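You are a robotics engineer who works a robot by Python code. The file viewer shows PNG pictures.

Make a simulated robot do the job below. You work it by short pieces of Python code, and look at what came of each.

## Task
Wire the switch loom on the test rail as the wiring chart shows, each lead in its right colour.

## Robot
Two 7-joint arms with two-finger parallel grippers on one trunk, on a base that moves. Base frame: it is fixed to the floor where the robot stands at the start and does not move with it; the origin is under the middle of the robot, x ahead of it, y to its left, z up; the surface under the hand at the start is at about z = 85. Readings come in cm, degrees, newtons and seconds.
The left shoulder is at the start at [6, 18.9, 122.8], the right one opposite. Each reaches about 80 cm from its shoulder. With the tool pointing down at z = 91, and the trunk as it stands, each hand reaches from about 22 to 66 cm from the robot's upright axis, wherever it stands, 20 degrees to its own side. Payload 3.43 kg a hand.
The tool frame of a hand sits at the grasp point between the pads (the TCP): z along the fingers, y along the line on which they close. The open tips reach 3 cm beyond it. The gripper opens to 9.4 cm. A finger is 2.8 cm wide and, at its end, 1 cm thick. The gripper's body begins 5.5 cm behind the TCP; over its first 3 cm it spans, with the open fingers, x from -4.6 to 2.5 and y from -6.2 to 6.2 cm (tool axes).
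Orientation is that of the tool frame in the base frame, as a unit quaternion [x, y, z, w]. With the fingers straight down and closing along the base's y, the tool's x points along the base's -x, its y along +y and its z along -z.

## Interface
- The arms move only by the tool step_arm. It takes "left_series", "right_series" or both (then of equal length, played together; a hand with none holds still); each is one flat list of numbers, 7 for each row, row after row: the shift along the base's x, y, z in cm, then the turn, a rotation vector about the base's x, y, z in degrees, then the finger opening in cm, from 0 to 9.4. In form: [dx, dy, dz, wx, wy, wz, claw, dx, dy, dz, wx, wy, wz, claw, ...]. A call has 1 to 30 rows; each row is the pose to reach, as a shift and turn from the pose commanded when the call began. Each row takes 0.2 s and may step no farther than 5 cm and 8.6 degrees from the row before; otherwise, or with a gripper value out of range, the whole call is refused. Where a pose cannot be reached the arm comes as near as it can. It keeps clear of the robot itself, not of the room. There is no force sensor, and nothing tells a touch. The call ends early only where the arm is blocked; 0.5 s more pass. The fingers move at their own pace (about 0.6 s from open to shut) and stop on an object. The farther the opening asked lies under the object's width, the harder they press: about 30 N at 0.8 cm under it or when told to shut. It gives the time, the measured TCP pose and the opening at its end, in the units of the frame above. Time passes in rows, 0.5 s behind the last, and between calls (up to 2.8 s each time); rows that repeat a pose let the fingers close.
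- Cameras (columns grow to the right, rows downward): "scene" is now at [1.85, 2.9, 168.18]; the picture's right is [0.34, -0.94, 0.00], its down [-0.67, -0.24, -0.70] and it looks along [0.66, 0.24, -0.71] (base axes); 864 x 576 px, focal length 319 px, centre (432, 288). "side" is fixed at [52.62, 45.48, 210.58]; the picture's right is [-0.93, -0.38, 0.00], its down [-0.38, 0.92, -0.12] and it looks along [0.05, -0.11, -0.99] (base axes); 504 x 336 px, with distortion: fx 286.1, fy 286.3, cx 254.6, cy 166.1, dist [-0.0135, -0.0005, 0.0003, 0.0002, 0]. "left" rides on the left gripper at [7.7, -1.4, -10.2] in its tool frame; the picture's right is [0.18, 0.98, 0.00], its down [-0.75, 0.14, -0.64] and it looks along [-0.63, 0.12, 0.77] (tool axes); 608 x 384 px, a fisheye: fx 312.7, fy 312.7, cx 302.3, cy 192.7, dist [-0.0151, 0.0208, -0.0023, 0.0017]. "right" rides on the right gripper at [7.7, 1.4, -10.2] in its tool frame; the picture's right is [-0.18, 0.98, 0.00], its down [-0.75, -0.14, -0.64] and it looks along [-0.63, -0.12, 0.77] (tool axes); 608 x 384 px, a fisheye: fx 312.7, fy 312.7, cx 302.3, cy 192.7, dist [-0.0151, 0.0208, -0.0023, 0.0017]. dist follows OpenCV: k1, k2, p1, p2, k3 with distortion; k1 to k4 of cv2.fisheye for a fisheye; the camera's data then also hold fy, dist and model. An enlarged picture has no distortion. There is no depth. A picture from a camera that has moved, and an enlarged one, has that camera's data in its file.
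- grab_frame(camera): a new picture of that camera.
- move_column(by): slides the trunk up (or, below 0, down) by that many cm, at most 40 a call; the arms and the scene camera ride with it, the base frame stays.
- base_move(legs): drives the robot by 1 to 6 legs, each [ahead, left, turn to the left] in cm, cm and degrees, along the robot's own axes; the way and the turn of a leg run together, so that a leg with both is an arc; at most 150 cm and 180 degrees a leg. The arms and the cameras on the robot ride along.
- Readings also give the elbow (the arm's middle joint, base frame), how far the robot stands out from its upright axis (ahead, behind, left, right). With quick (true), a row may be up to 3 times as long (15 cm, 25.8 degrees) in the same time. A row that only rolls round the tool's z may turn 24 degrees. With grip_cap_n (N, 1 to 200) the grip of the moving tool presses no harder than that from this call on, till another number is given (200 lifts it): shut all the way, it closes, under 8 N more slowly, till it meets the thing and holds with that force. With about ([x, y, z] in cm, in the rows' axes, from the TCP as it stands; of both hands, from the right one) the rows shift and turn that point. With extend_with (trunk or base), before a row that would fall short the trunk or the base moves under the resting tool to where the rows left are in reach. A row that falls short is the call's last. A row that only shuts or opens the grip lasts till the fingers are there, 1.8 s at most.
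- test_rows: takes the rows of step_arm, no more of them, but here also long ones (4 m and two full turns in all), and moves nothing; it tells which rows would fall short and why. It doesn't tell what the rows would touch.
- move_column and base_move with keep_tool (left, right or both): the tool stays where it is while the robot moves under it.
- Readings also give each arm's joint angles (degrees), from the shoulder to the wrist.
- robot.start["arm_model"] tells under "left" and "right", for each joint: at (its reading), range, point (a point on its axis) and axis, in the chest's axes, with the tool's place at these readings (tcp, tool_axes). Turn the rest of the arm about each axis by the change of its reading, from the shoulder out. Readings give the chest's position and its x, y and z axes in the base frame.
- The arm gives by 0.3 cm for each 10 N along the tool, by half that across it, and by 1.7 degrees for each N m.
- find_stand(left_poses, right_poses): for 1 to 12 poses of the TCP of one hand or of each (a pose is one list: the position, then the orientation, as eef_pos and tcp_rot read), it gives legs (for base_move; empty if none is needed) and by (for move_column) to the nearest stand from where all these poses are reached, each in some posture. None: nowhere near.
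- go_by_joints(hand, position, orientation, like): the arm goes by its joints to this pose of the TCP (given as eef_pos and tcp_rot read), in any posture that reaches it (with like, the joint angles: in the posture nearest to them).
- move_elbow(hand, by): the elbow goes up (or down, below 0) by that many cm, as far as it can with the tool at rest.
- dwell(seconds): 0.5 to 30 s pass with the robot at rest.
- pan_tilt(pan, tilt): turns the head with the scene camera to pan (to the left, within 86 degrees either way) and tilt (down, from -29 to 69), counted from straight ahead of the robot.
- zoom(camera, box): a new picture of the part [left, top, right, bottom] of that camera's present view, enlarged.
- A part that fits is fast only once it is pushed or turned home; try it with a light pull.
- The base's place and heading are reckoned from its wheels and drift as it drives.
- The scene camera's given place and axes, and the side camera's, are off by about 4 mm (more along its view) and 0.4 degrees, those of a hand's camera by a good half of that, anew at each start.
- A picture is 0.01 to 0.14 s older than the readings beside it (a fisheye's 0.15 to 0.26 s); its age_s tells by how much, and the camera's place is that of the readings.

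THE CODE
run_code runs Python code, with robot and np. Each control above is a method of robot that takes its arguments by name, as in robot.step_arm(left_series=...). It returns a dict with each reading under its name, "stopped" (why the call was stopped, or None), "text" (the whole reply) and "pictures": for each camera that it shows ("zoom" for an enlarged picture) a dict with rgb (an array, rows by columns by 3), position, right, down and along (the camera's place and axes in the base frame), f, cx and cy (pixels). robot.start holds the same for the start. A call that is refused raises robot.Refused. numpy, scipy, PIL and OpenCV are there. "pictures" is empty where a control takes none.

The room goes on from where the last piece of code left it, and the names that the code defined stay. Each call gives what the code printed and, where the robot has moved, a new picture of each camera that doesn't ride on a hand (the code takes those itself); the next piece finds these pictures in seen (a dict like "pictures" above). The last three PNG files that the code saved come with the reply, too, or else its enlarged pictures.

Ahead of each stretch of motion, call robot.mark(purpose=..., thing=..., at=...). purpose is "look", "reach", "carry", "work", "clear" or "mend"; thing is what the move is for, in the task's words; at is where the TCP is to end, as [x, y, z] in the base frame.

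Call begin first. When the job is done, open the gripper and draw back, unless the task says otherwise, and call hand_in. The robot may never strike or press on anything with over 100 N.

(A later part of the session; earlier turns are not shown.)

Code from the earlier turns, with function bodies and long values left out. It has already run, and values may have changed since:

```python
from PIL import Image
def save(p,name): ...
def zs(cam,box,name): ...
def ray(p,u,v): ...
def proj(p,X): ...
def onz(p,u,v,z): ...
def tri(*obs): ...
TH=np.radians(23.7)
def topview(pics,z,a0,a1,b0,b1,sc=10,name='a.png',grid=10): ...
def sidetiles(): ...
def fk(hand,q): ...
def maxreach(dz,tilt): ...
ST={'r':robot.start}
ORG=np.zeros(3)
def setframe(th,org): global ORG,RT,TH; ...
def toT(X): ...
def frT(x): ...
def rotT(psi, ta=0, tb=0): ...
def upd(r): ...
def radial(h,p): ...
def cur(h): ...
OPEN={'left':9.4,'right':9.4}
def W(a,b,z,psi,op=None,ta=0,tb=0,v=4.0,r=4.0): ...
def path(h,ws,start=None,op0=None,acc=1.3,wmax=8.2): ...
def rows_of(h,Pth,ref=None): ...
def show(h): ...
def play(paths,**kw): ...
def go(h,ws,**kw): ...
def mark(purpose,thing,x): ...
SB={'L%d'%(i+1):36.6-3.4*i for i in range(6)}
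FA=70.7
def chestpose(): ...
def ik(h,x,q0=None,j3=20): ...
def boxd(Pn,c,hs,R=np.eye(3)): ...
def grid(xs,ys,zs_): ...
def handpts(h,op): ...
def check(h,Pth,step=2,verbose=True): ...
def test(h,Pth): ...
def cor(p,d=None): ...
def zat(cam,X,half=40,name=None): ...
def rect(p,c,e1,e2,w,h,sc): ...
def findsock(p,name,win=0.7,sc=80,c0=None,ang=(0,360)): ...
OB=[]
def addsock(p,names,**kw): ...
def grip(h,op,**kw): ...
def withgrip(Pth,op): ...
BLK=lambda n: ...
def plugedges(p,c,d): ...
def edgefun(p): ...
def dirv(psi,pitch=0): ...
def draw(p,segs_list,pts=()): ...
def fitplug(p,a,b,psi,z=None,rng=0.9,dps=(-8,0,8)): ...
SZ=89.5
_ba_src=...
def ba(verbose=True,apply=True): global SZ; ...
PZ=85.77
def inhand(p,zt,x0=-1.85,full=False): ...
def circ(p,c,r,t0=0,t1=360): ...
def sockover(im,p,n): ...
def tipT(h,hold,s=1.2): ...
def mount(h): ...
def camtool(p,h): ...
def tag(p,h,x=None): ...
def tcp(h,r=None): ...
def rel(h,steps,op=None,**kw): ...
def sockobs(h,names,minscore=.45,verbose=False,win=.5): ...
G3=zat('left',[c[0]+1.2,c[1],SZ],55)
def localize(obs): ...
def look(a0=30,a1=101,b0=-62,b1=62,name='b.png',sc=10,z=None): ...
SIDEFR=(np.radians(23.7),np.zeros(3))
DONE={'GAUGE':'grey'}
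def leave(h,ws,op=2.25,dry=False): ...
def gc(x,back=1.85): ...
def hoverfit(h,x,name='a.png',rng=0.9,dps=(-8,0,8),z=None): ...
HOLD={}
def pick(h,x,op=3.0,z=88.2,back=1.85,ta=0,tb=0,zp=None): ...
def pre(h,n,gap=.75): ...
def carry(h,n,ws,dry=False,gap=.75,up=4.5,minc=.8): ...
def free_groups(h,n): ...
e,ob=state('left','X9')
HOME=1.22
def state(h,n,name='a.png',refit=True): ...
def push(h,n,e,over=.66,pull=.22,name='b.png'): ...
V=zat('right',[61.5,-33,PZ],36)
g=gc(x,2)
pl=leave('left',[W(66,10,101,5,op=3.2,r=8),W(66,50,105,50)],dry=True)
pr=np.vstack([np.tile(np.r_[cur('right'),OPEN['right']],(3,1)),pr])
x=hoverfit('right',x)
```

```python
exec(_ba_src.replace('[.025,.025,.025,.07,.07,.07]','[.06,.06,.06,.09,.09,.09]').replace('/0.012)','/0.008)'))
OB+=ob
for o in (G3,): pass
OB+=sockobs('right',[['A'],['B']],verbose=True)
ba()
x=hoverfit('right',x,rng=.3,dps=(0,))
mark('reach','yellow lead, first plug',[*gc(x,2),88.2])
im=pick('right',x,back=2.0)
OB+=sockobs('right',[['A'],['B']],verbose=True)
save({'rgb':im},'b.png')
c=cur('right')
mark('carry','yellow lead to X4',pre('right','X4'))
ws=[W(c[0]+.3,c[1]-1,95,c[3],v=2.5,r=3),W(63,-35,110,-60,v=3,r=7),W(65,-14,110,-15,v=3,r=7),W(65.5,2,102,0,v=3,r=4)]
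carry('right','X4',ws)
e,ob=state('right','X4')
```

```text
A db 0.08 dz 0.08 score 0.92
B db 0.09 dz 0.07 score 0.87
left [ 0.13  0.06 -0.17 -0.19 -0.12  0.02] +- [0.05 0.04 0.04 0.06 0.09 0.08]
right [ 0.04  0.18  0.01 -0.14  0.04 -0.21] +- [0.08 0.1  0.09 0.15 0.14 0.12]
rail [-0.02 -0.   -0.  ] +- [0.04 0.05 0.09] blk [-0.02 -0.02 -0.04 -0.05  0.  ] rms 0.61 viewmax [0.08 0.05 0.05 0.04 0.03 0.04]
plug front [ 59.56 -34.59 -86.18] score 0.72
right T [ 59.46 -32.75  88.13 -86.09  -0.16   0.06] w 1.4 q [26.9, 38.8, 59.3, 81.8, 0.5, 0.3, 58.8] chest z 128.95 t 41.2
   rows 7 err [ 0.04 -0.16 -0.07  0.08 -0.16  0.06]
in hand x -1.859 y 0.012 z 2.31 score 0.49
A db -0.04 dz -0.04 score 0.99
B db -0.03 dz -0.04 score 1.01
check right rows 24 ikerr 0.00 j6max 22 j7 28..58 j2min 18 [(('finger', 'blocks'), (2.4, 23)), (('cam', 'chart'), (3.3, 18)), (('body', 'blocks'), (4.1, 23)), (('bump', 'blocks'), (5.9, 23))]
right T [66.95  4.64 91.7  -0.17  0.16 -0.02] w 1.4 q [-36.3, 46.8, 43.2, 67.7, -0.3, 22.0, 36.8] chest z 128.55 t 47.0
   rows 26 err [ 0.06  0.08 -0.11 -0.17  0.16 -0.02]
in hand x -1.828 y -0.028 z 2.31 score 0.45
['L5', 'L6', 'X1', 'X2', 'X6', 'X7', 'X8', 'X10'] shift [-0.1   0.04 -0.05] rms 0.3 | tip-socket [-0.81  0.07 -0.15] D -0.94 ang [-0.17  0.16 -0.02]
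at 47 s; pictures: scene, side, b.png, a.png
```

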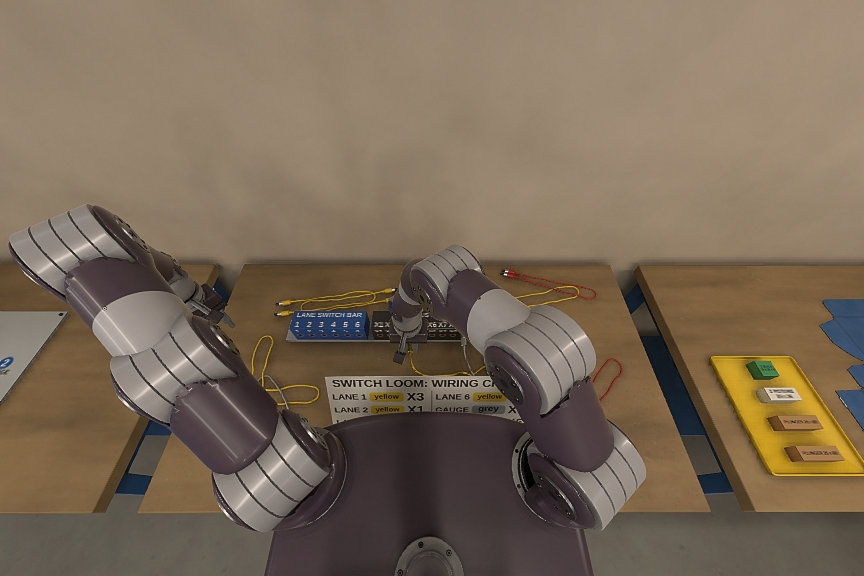

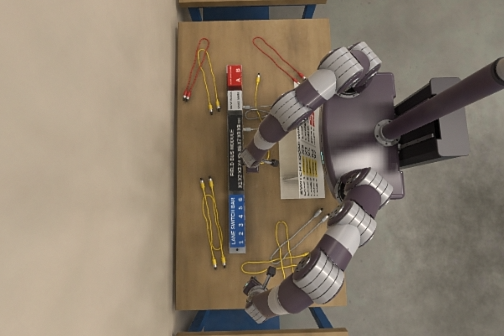

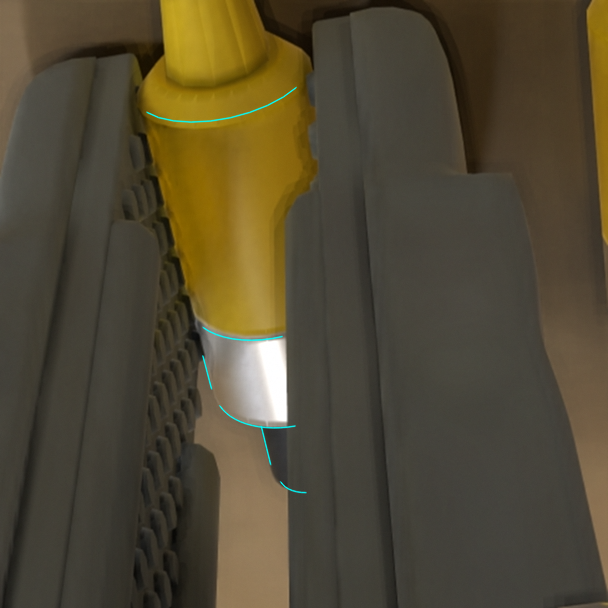

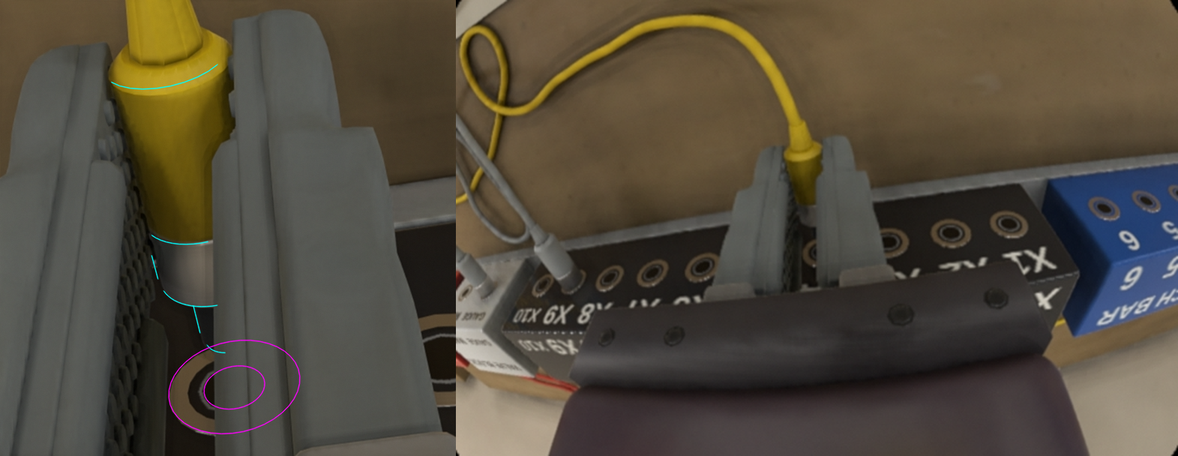

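```python
OB+=ob; ba()
e,ob=state('right','X4')
mark('work','yellow plug into X4',pre('right','X4',-1.2))
if push('right','X4',e): DONE['X4']='yellow'
look(48,82,-48,30,sc=14,name='c.png');
```

```text
left [ 0.13  0.06 -0.17 -0.18 -0.12  0.03] +- [0.05 0.04 0.04 0.06 0.08 0.08]
right [ 0.07  0.16  0.03 -0.19  0.03 -0.23] +- [0.05 0.05 0.05 0.08 0.11 0.1 ]
rail [ 0.01 -0.   -0.02] +- [0.03 0.04 0.08] blk [-0.03 -0.02 -0.04 -0.05  0.  ] rms 0.56 viewmax [0.07 0.07 0.06 0.06 0.04 0.05]
in hand x -1.790 y -0.030 z 2.31 score 0.45
['L5', 'L6', 'X1', 'X2', 'X6', 'X7', 'X8', 'X10'] shift [-0.06  0.04 -0.04] rms 0.2 | tip-socket [-0.82  0.07 -0.13] D -0.94 ang [-0.15  0.16 -0.02]
right T [68.81  4.59 92.03 -0.13  0.1   0.09] w 1.4 q [-34.7, 49.0, 41.0, 65.0, -0.1, 24.7, 34.9] chest z 128.54 t 48.9
['L5', 'L6', 'X1', 'X2', 'X6', 'X7', 'X8', 'X10'] shift [-0.01 -0.   -0.12] rms 0.3 | tip-socket [ 1.1  -0.01  0.11] D 1.19 ang [-0.13  0.1   0.09]
SEATED
at 49 s; pictures: scene, side, a.png, b.png, c.png
```

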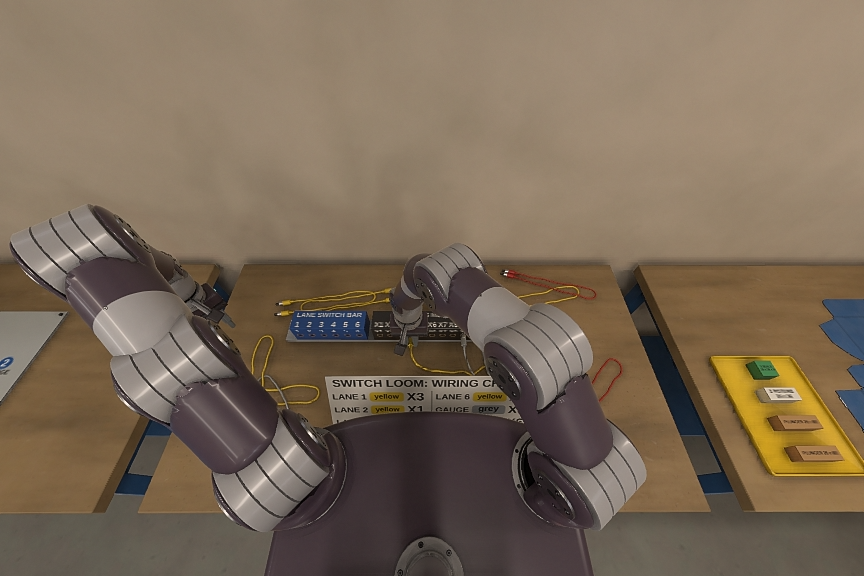

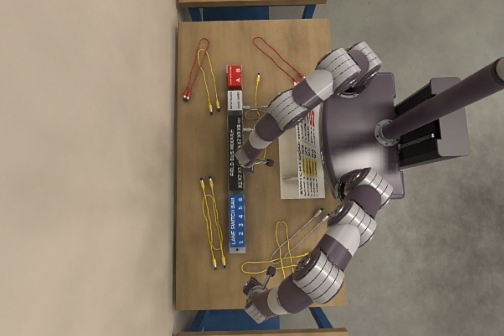

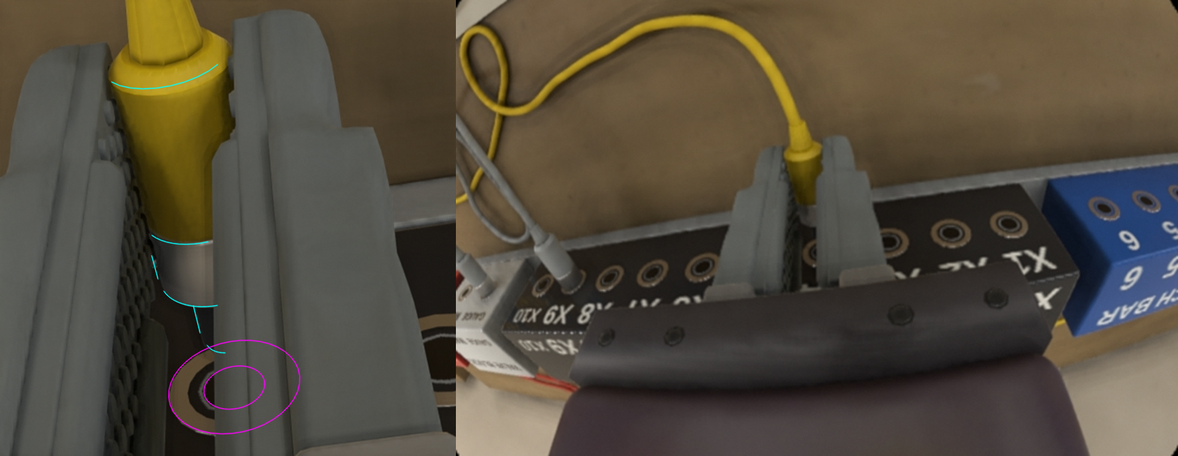

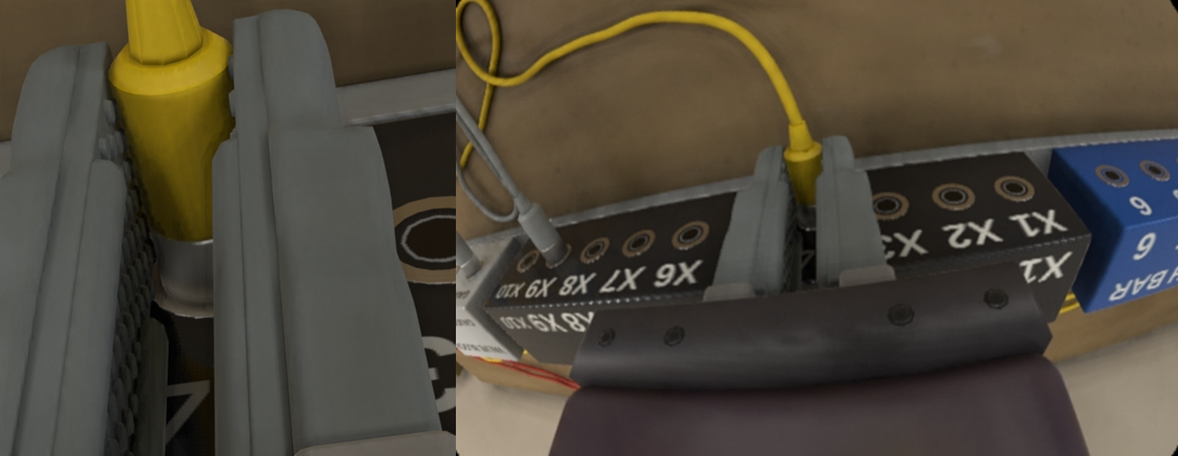

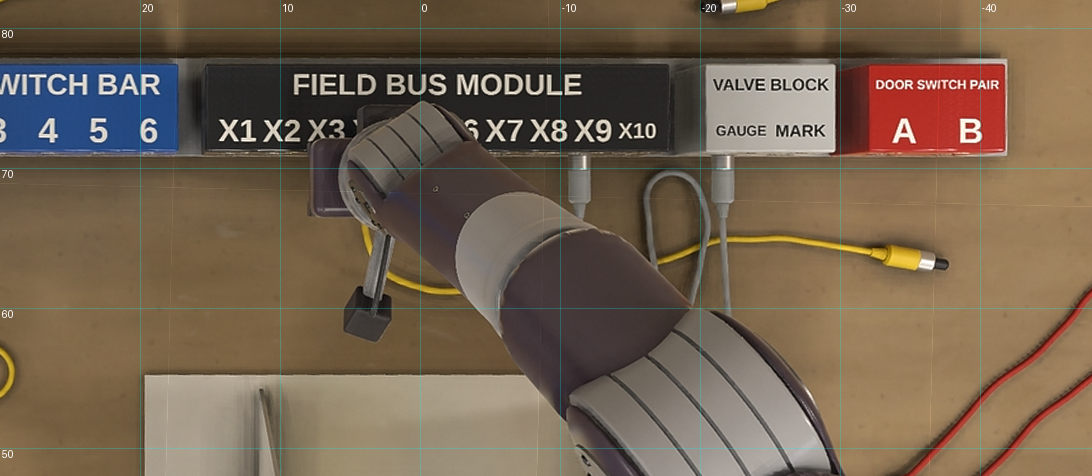

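```python
H1=zat('right',[60,-10,86],75,'a.png')
H2=zs('side',[240,85,303,127],'b.png'); Image.fromarray(H2['rgb']).resize((1008,664),Image.LANCZOS).save('b.png')
Image.fromarray(rect(H1,[59,-8,85.3],[0,-1,0],[-1,0,0],30,20,36)).save('c.png')
```

```text
at 49 s; pictures: a.png, b.png, c.png
```

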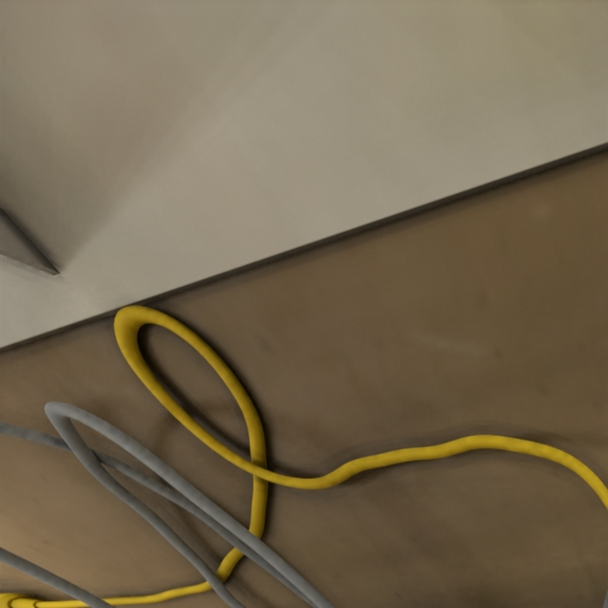

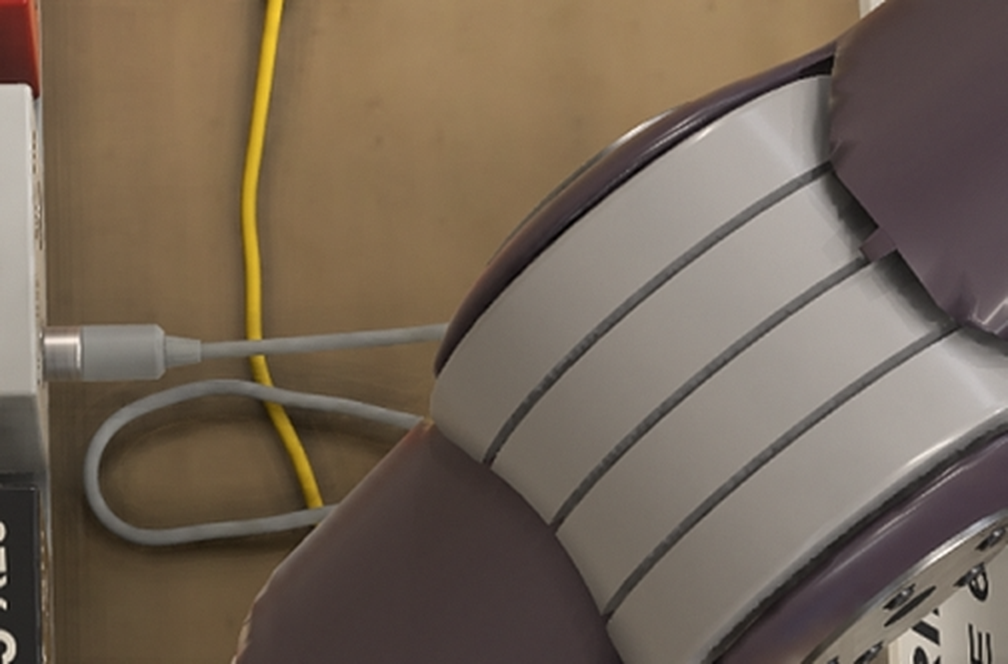

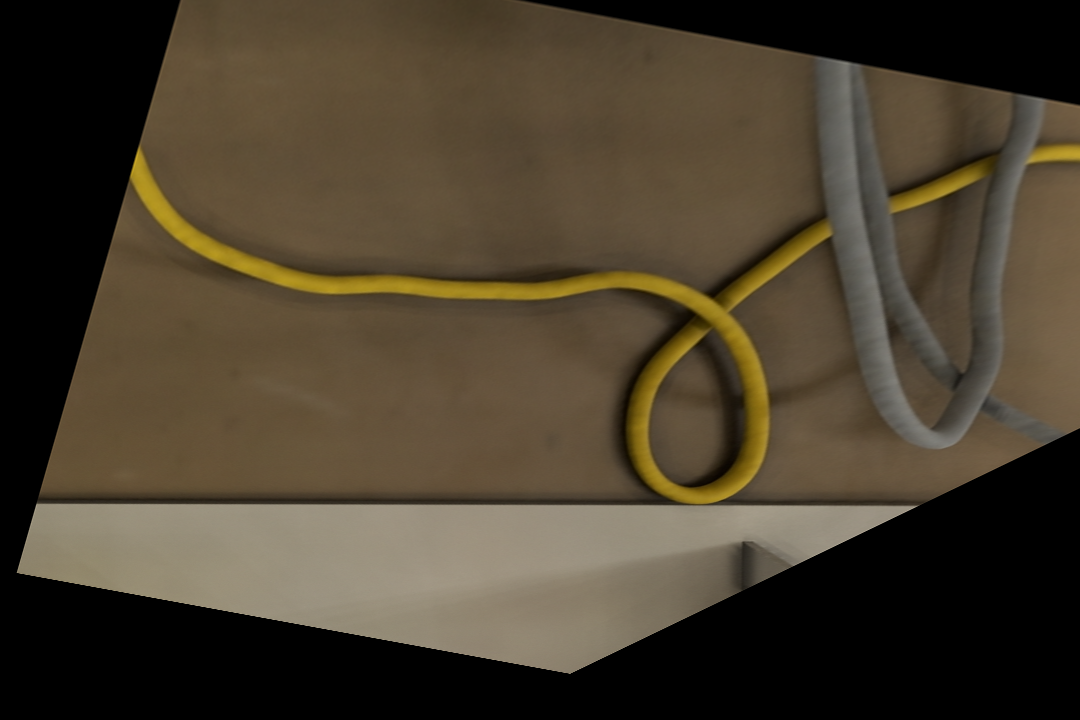

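```python
x=[63.2,-36.4,-98]; g=gc(x,2)
mark('reach','yellow lead, second plug',[*g,88.2])
leave('right',[W(65.5,-12,100,-30,op=3.2,r=6),W(g[0],g[1]+2,99,-88,r=4),W(*g,94.5,x[2],v=2.5)])
x=hoverfit('right',x)
look(40,75,-48,12,sc=18,name='b.png');
```

```text
check right rows 15 ikerr 0.00 j6max 23 j7 36..71 j2min 38 [(('finger', 'blocks'), (1.4, 0)), (('cam', 'chart'), (5.1, 4)), (('body', 'blocks'), (6.8, 14)), (('body', 'chart'), (7.0, 8))]
right T [ 63.32 -34.52  94.34 -98.02  -0.01  -0.19] w 3.1 q [26.5, 30.6, 52.1, 86.0, 0.1, 11.1, 71.5] chest z 128.6 t 53.2
   rows 18 err [-0.16 -0.1  -0.16 -0.02 -0.01 -0.19]
plug front [  63.1   -36.57 -100.45] score 0.73
at 53 s; pictures: scene, side, a.png, b.png
```

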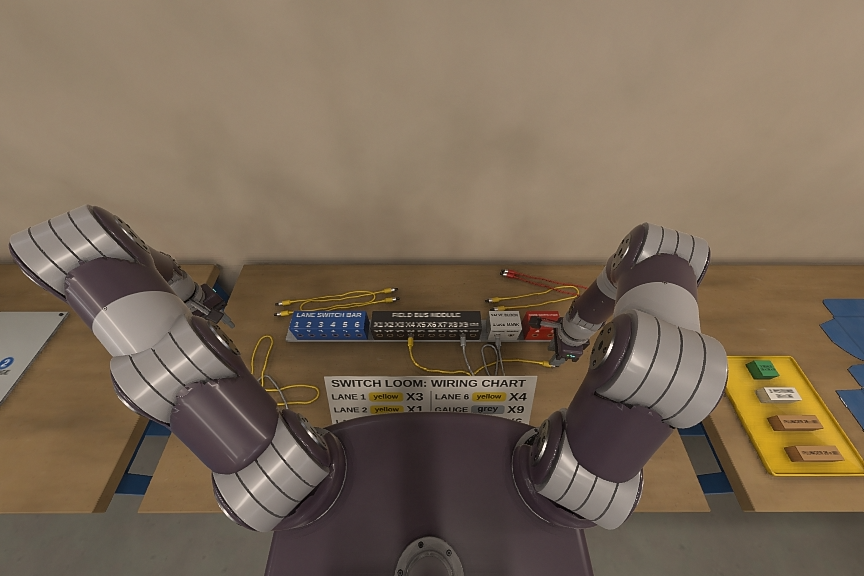

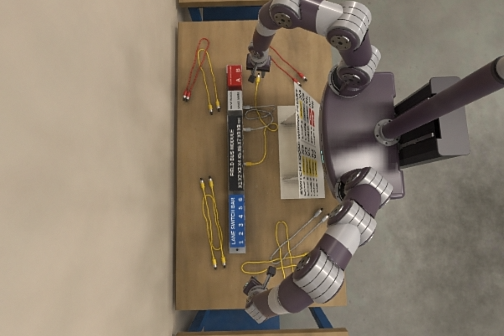

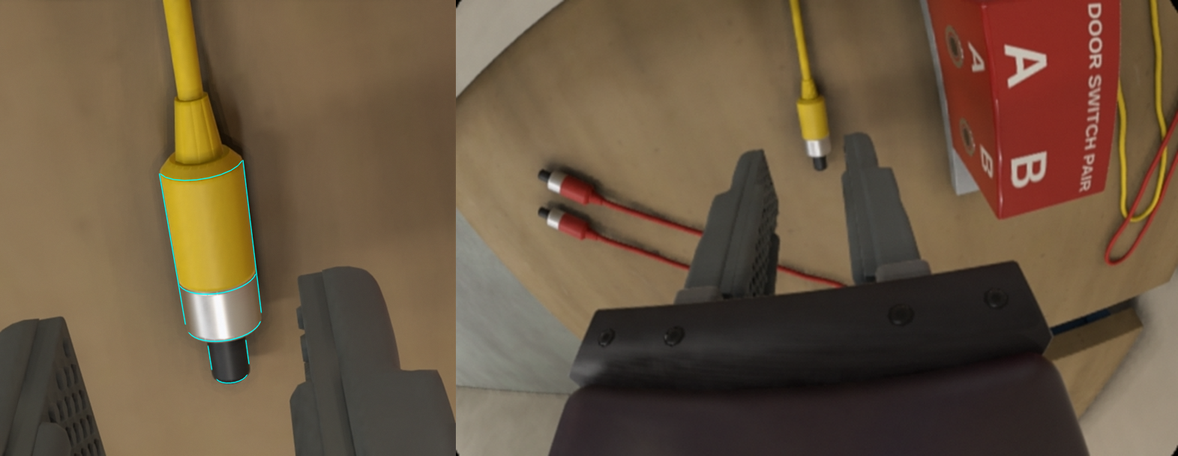

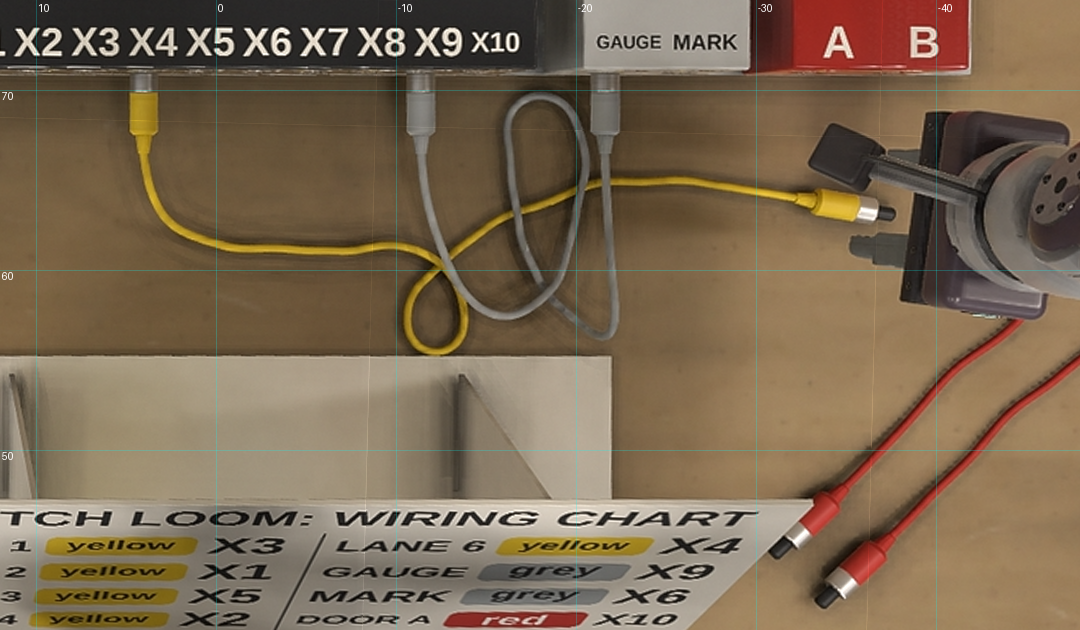

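```python
mark('reach','yellow lead, second plug',[*gc(x,2),88.2])
im=pick('right',x,back=2.0)
c=cur('right')
p=path('right',[W(c[0]-1.5,c[1],91.5,c[3]-5,v=2,r=2),W(47,-33.5,92,-138,v=2.2,r=4),W(48,-32.5,106,-130,v=2.2)])
d,e_=check('right',p[1:]); test('right',p)
mark('carry','yellow lead out from under the grey lead, to LANE 6',[48,-32.5,106])
assert d>1
play({'right':p})
look(40,75,-48,12,sc=18,name='b.png'); zs('scene',[400,310,580,430],'c.png');
save(robot.grab_frame(camera='right')['pictures']['right'],'a.png')
```

```text
right T [  63.49  -34.55   88.25 -100.69    0.02    0.39] w 1.39 q [26.8, 42.9, 52.7, 77.2, 2.8, 7.3, 71.1] chest z 128.6 t 55.2
   rows 7 err [ 0.02  0.05  0.05 -0.24  0.02  0.39]
in hand x -1.969 y -0.002 z 2.44 score 0.43
check right rows 15 ikerr 0.11 j6max 1 j7 -81..-59 j2min -2 [(('body', 'blocks'), (3.9, 0)), (('cam', 'chart'), (4.1, 12)), (('body', 'chart'), (5.3, 10)), (('j6', 'chart'), (5.6, 6))]
every row is in reach
right T [  48.11  -32.64  105.98 -129.97   -0.16    0.06] w 1.39 q [41.8, 7.0, 37.0, 135.6, -11.6, 0.5, 99.8] chest z 128.74 t 58.9
   rows 16 err [ 0.11 -0.14 -0.02  0.03 -0.16  0.06]
at 59 s; pictures: scene, side, b.png, c.png, a.png
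```

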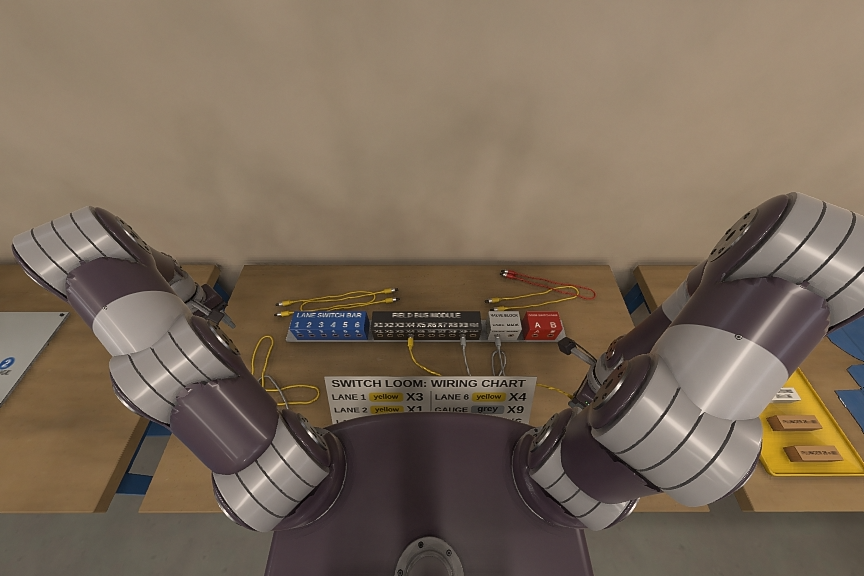

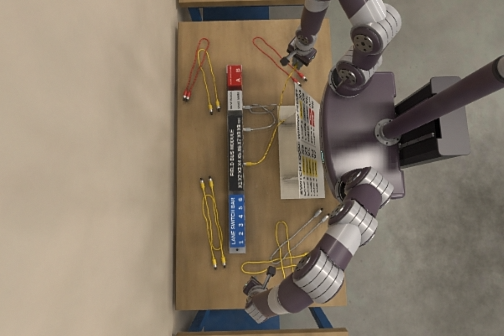

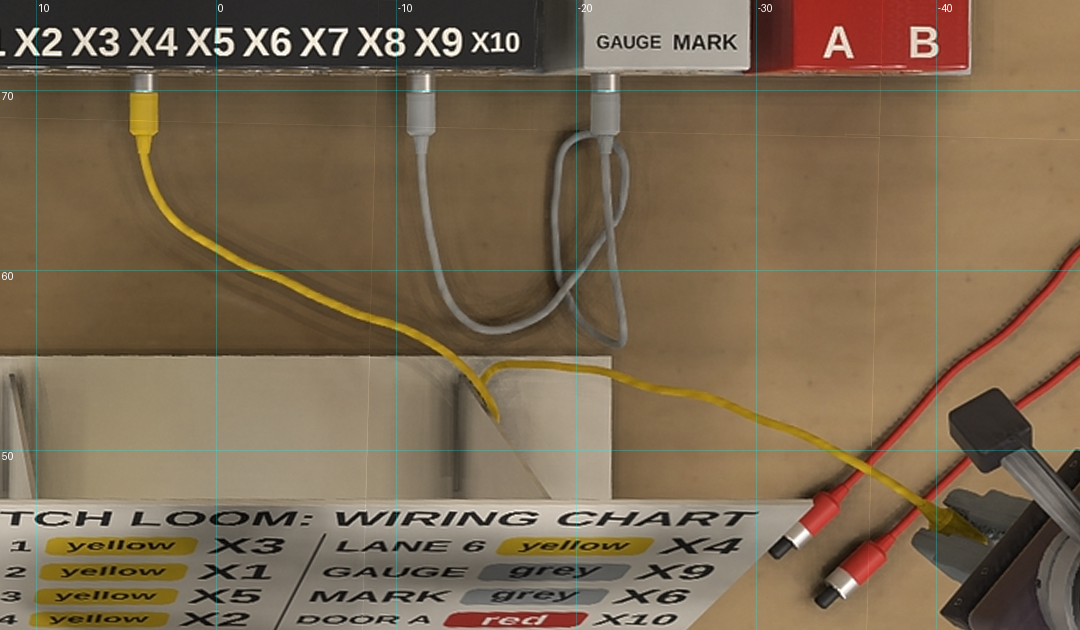

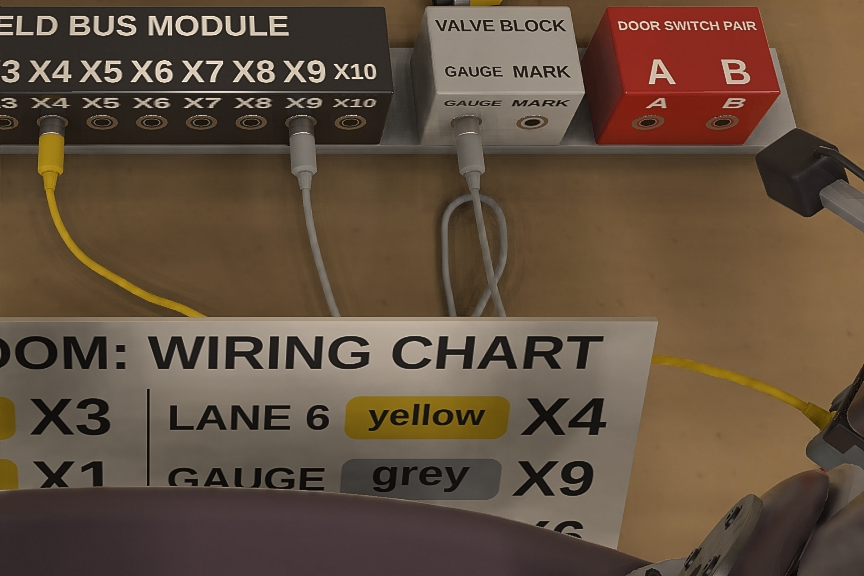

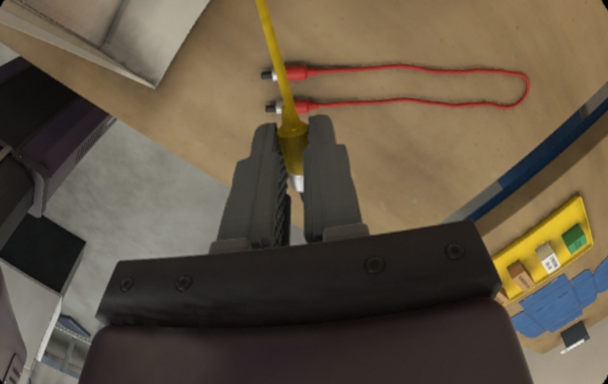

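```python
mark('carry','yellow lead to LANE 6',pre('right','L6'))
ws=[W(61,-30,110,-85,v=3,r=6),W(65,-8,109,-25,v=3.5,r=7),W(65.8,17,102,0,v=3.5,r=4)]
carry('right','L6',ws)
e,ob=state('right','L6')
```

```text
check right rows 24 ikerr 0.00 j6max 42 j7 49..81 j2min 16 [(('finger', 'blocks'), (2.5, 23)), (('cam', 'chart'), (3.6, 18)), (('body', 'blocks'), (4.3, 23)), (('body', 'chart'), (5.5, 0))]
right T [66.76 19.64 92.07  0.24 -0.02  0.16] w 1.39 q [-49.9, 74.1, 8.9, 58.2, 0.1, 38.5, 49.7] chest z 128.66 t 65.1
   rows 26 err [-0.02  0.07  0.13  0.24 -0.02  0.16]
in hand x -1.973 y -0.033 z 2.44 score 0.46
['L1', 'L2', 'L3', 'L4', 'L5', 'X1', 'X2', 'X3', 'X5'] shift [-0.07  0.1  -0.1 ] rms 0.5 | tip-socket [-0.84  0.15  0.04] D -0.81 ang [ 0.24 -0.02  0.16]
at 65 s; pictures: scene, side, a.png
```

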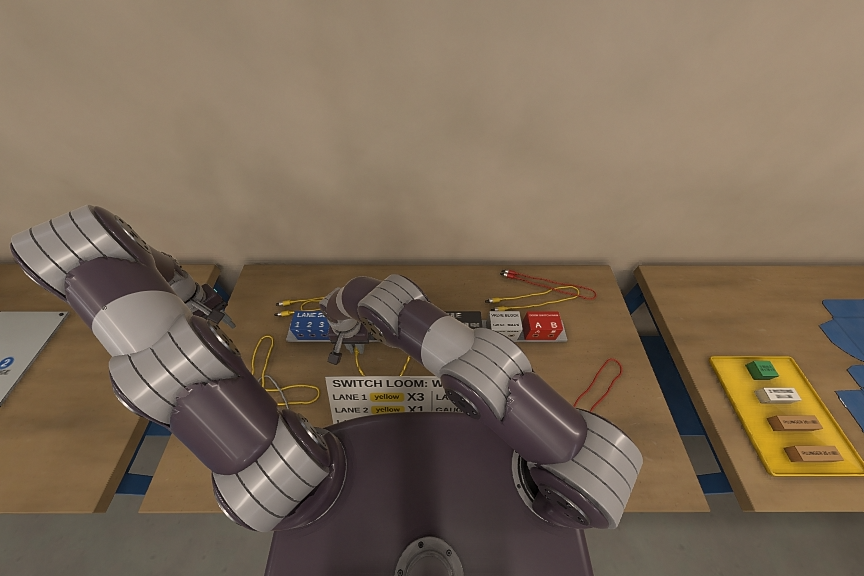

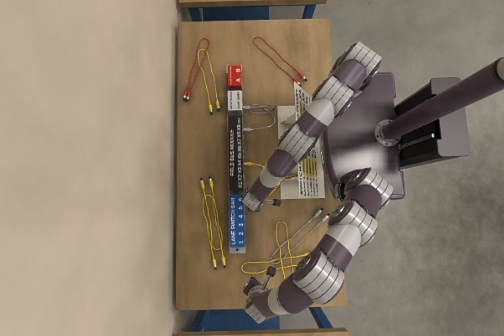

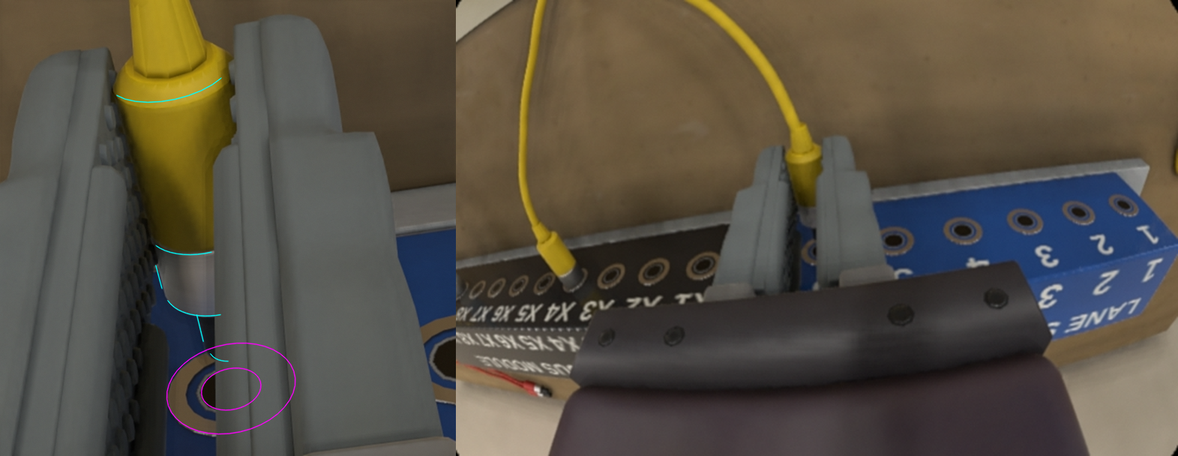

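```python
OB+=ob
mark('work','yellow plug into LANE 6',pre('right','L6',-1.2))
if push('right','L6',e-[0,0,.04],name='a.png'): DONE['L6']='yellow'
K1=zs('scene',[490,258,610,318],'b.png')
K2=zat('left',[84,36,85.5],60); K3=zs('scene',[270,275,410,325],'c.png'); save(K2,'c.png')
Image.fromarray(np.vstack([K1['rgb'],K3['rgb']])).save('b.png')
```

```text
right T [68.69 19.65 91.91  0.42 -0.08  0.21] w 1.39 q [-48.2, 77.1, 7.0, 54.0, 0.3, 41.5, 47.6] chest z 128.69 t 67.0
['L1', 'L2', 'L3', 'L4', 'L5', 'X1', 'X2', 'X3', 'X5'] shift [-0.02 -0.09  0.08] rms 0.5 | tip-socket [ 1.14 -0.01  0.05] D 1.19 ang [ 0.42 -0.08  0.21]
SEATED
at 67 s; pictures: scene, side, a.png, c.png, b.png
```

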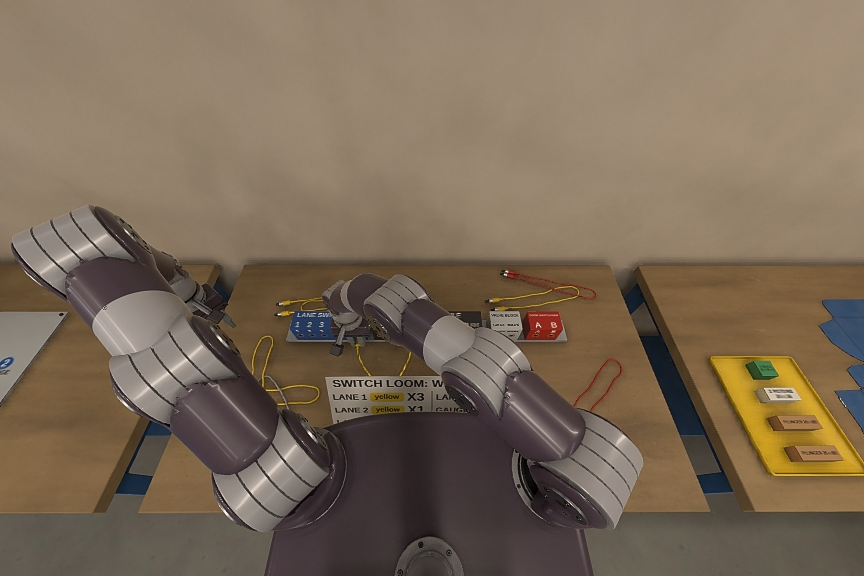

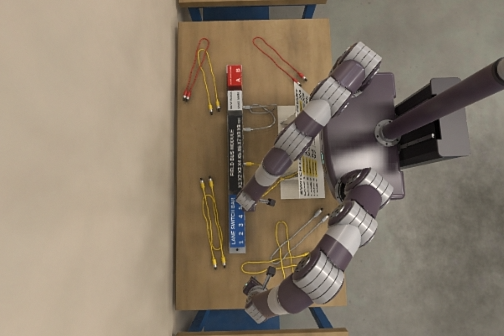

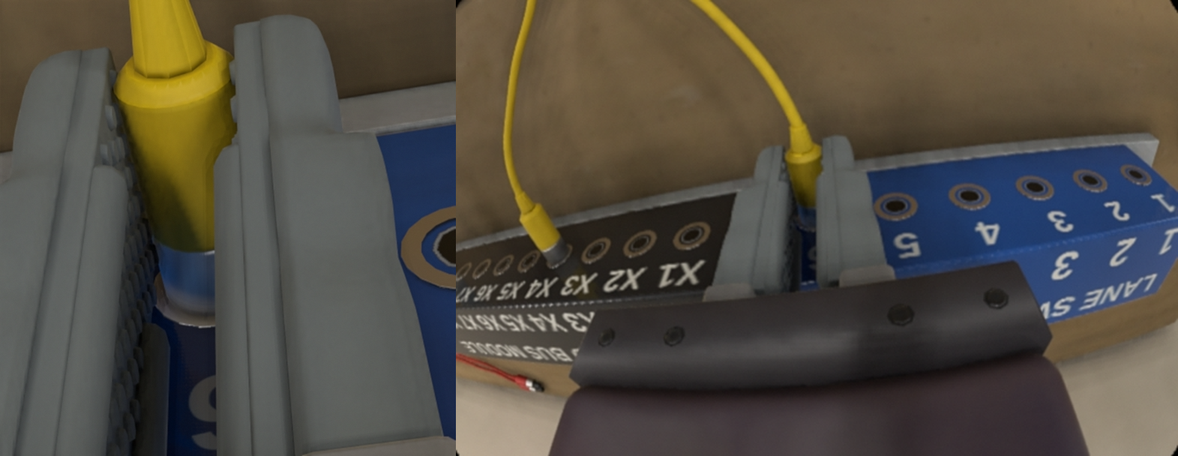

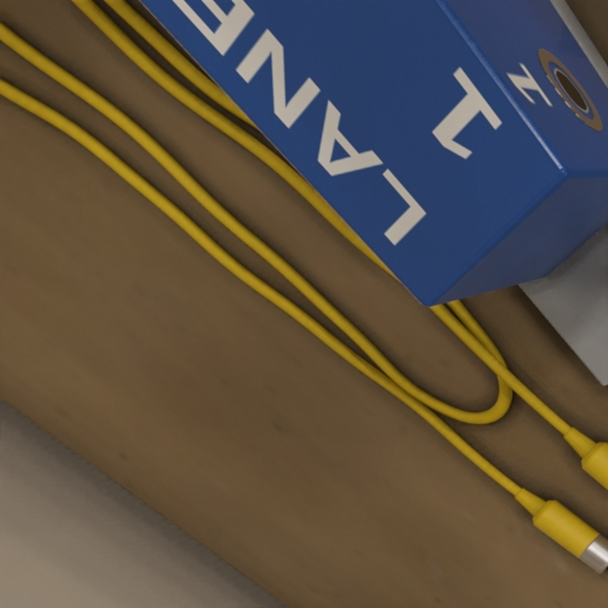

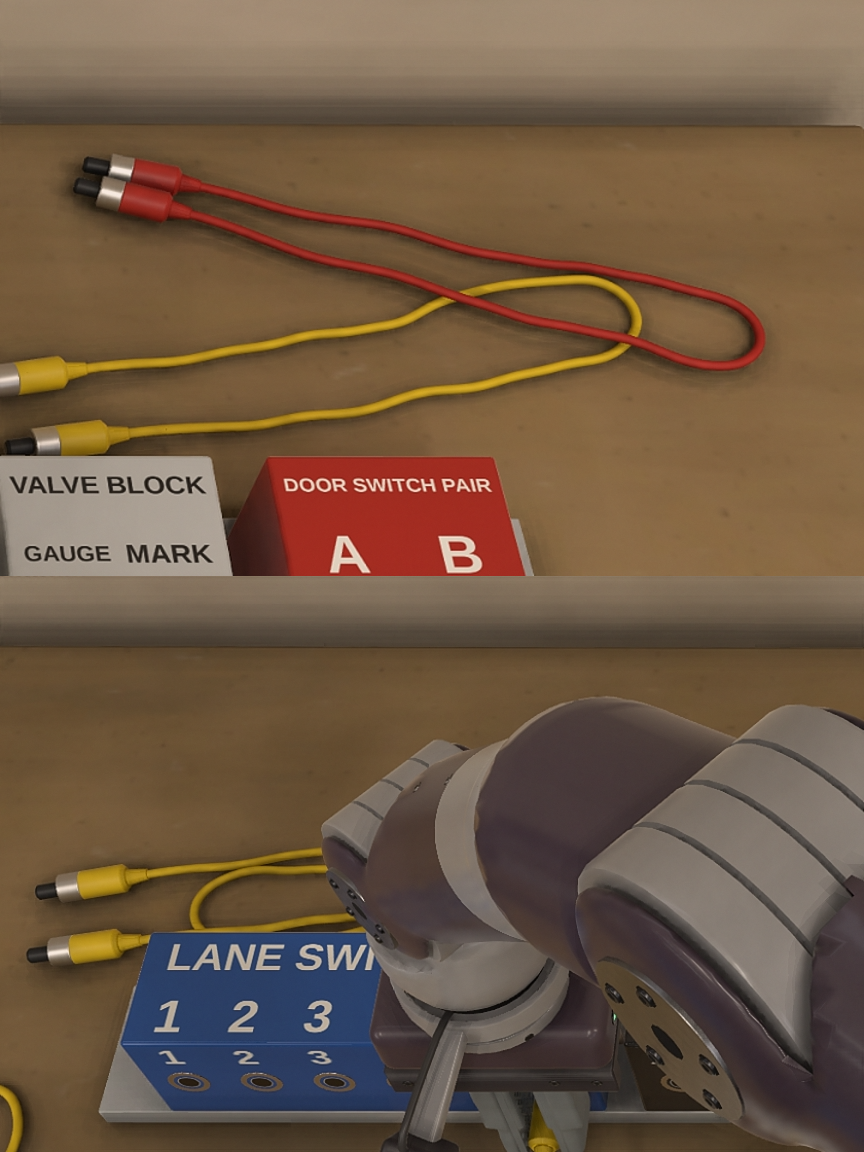

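```python
def sideplug(a,b,psi,name=None,half=21):
    th,o=TH,ORG.copy(); setframe(*SIDEFR)
    try:
        ref=robot.start['pictures']['side']; u,v=proj(ref,frT(np.array([*gc([a,b,psi],1.3),86.35])))
        z=robot.zoom(camera='side',box=[float(u-half*1.5),float(v-half),float(u+half*1.5),float(v+half)])['pictures']['zoom']
        x,im=fitplug2(z,a,b,psi)
    finally: setframe(th,o)
    if name: Image.fromarray(im).save(name)
    return x
for sgn,psi in (('+',140),('-',-220)):
  for g in ([46.0,-33.0],[43.3,-35.4]):
    p=leave('right',[W(65,0,102,psi*.2,op=3.2,r=8),W(60,-32,103,psi*.6,r=8),W(g[0]+1,g[1]-1,100,psi*.95),W(*g,94.5,psi,v=2.5),W(*g,88.2,psi,v=2.5)],dry=True)
    print(psi,g,len(p)); test('right',p)
```

```text
check right rows 25 ikerr 0.72 j6max 43 j7 -172..45 j2min -3 [(('finger', 'blocks'), (1.5, 0)), (('cam', 'chart'), (3.0, 6)), (('body', 'chart'), (4.3, 12)), (('bump', 'chart'), (5.0, 16))]
140 [46.0, -33.0] 28
right hand would fall short: row 28 (row 28: joint 3, 7 at its end (1 is at the shoulder); short by 1.1 cm and 1.0 degrees; another posture of the arm reaches the last pose; with extend_with the robot looks for a place from which the rows are in reach)
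check right rows 25 ikerr 0.95 j6max 43 j7 -172..45 j2min -2 [(('finger', 'blocks'), (1.5, 0)), (('cam', 'chart'), (3.0, 6)), (('body', 'chart'), (4.3, 12)), (('bump', 'chart'), (5.2, 14))]
140 [43.3, -35.4] 28
right hand would fall short: row 27, 28 (row 27: joint 3, 7 at its end (1 is at the shoulder); short by 1.2 cm and 1.0 degrees; another posture of the arm reaches the last pose; with extend_with the robot looks for a place from which the rows are in reach)
check right rows 32 ikerr 0.27 j6max 43 j7 50..172 j2min 30 [(('finger', 'blocks'), (1.5, 0)), (('body', 'chart'), (4.5, 14)), (('cam', 'chart'), (5.5, 2)), (('bump', 'chart'), (5.6, 31))]
-220 [46.0, -33.0] 35
every row is in reach
check right rows 32 ikerr 0.64 j6max 43 j7 -36..107 j2min -2 [(('finger', 'blocks'), (1.5, 0)), (('body', 'chart'), (4.5, 14)), (('cam', 'chart'), (5.5, 2)), (('wrist', 'chart'), (6.6, 14))]
-220 [43.3, -35.4] 35
every row is in reach
at 67 s; pictures: scene, side
```

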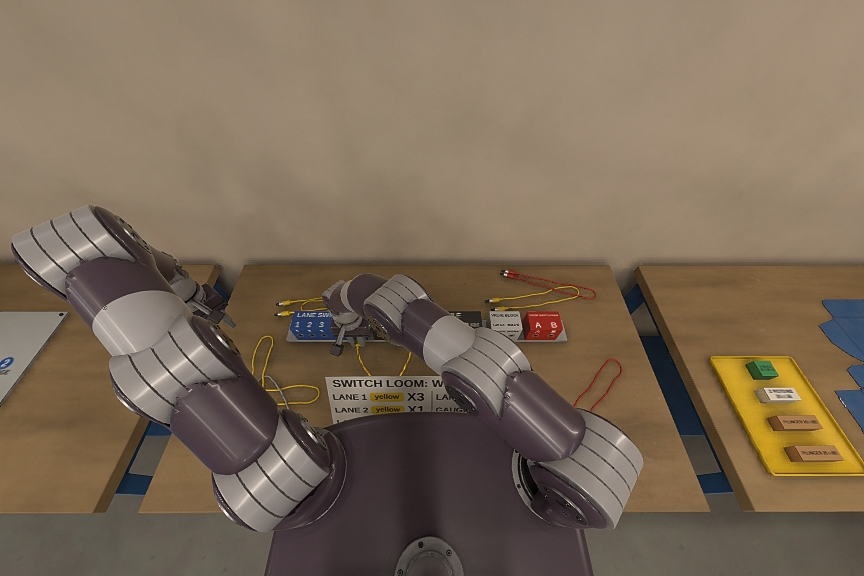

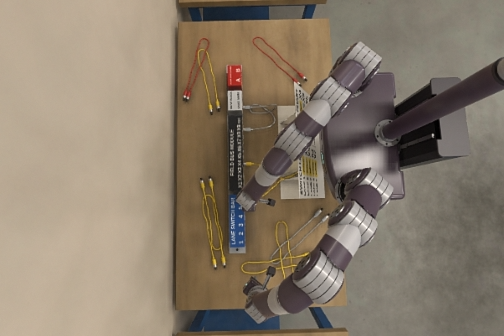

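```python
x=[81.7,-21.2,96]; g=gc(x,2)
mark('reach','yellow lead behind the valve block, first plug',[*g,88.2])
leave('right',[W(70,8,102,20,op=3.2,r=7),W(g[0]+.6,g[1]+3,102,88,r=4,ta=-3),W(g[0]+.6,g[1],95.5,x[2],v=2.5,ta=-4)])
x=hoverfit('right',x)
look(40,101,-58,32,sc=12,name='b.png');
```

```text
check right rows 16 ikerr 0.00 j6max 45 j7 -100..45 j2min 45 [(('finger', 'blocks'), (1.3, 0)), (('cam', 'chart'), (6.6, 0)), (('body', 'blocks'), (8.0, 15)), (('bump', 'blocks'), (10.5, 15))]
right T [ 82.56 -23.33  95.53  95.7   -4.24   0.13] w 3.18 q [4.3, 65.5, 12.5, 63.8, -0.1, 42.4, -99.8] chest z 128.53 t 71.4
   rows 19 err [ 0.05 -0.14  0.03 -0.3  -0.24  0.13]
plug front [ 81.75 -21.8   98.91] score 0.69
at 71 s; pictures: scene, side, a.png, b.png
```

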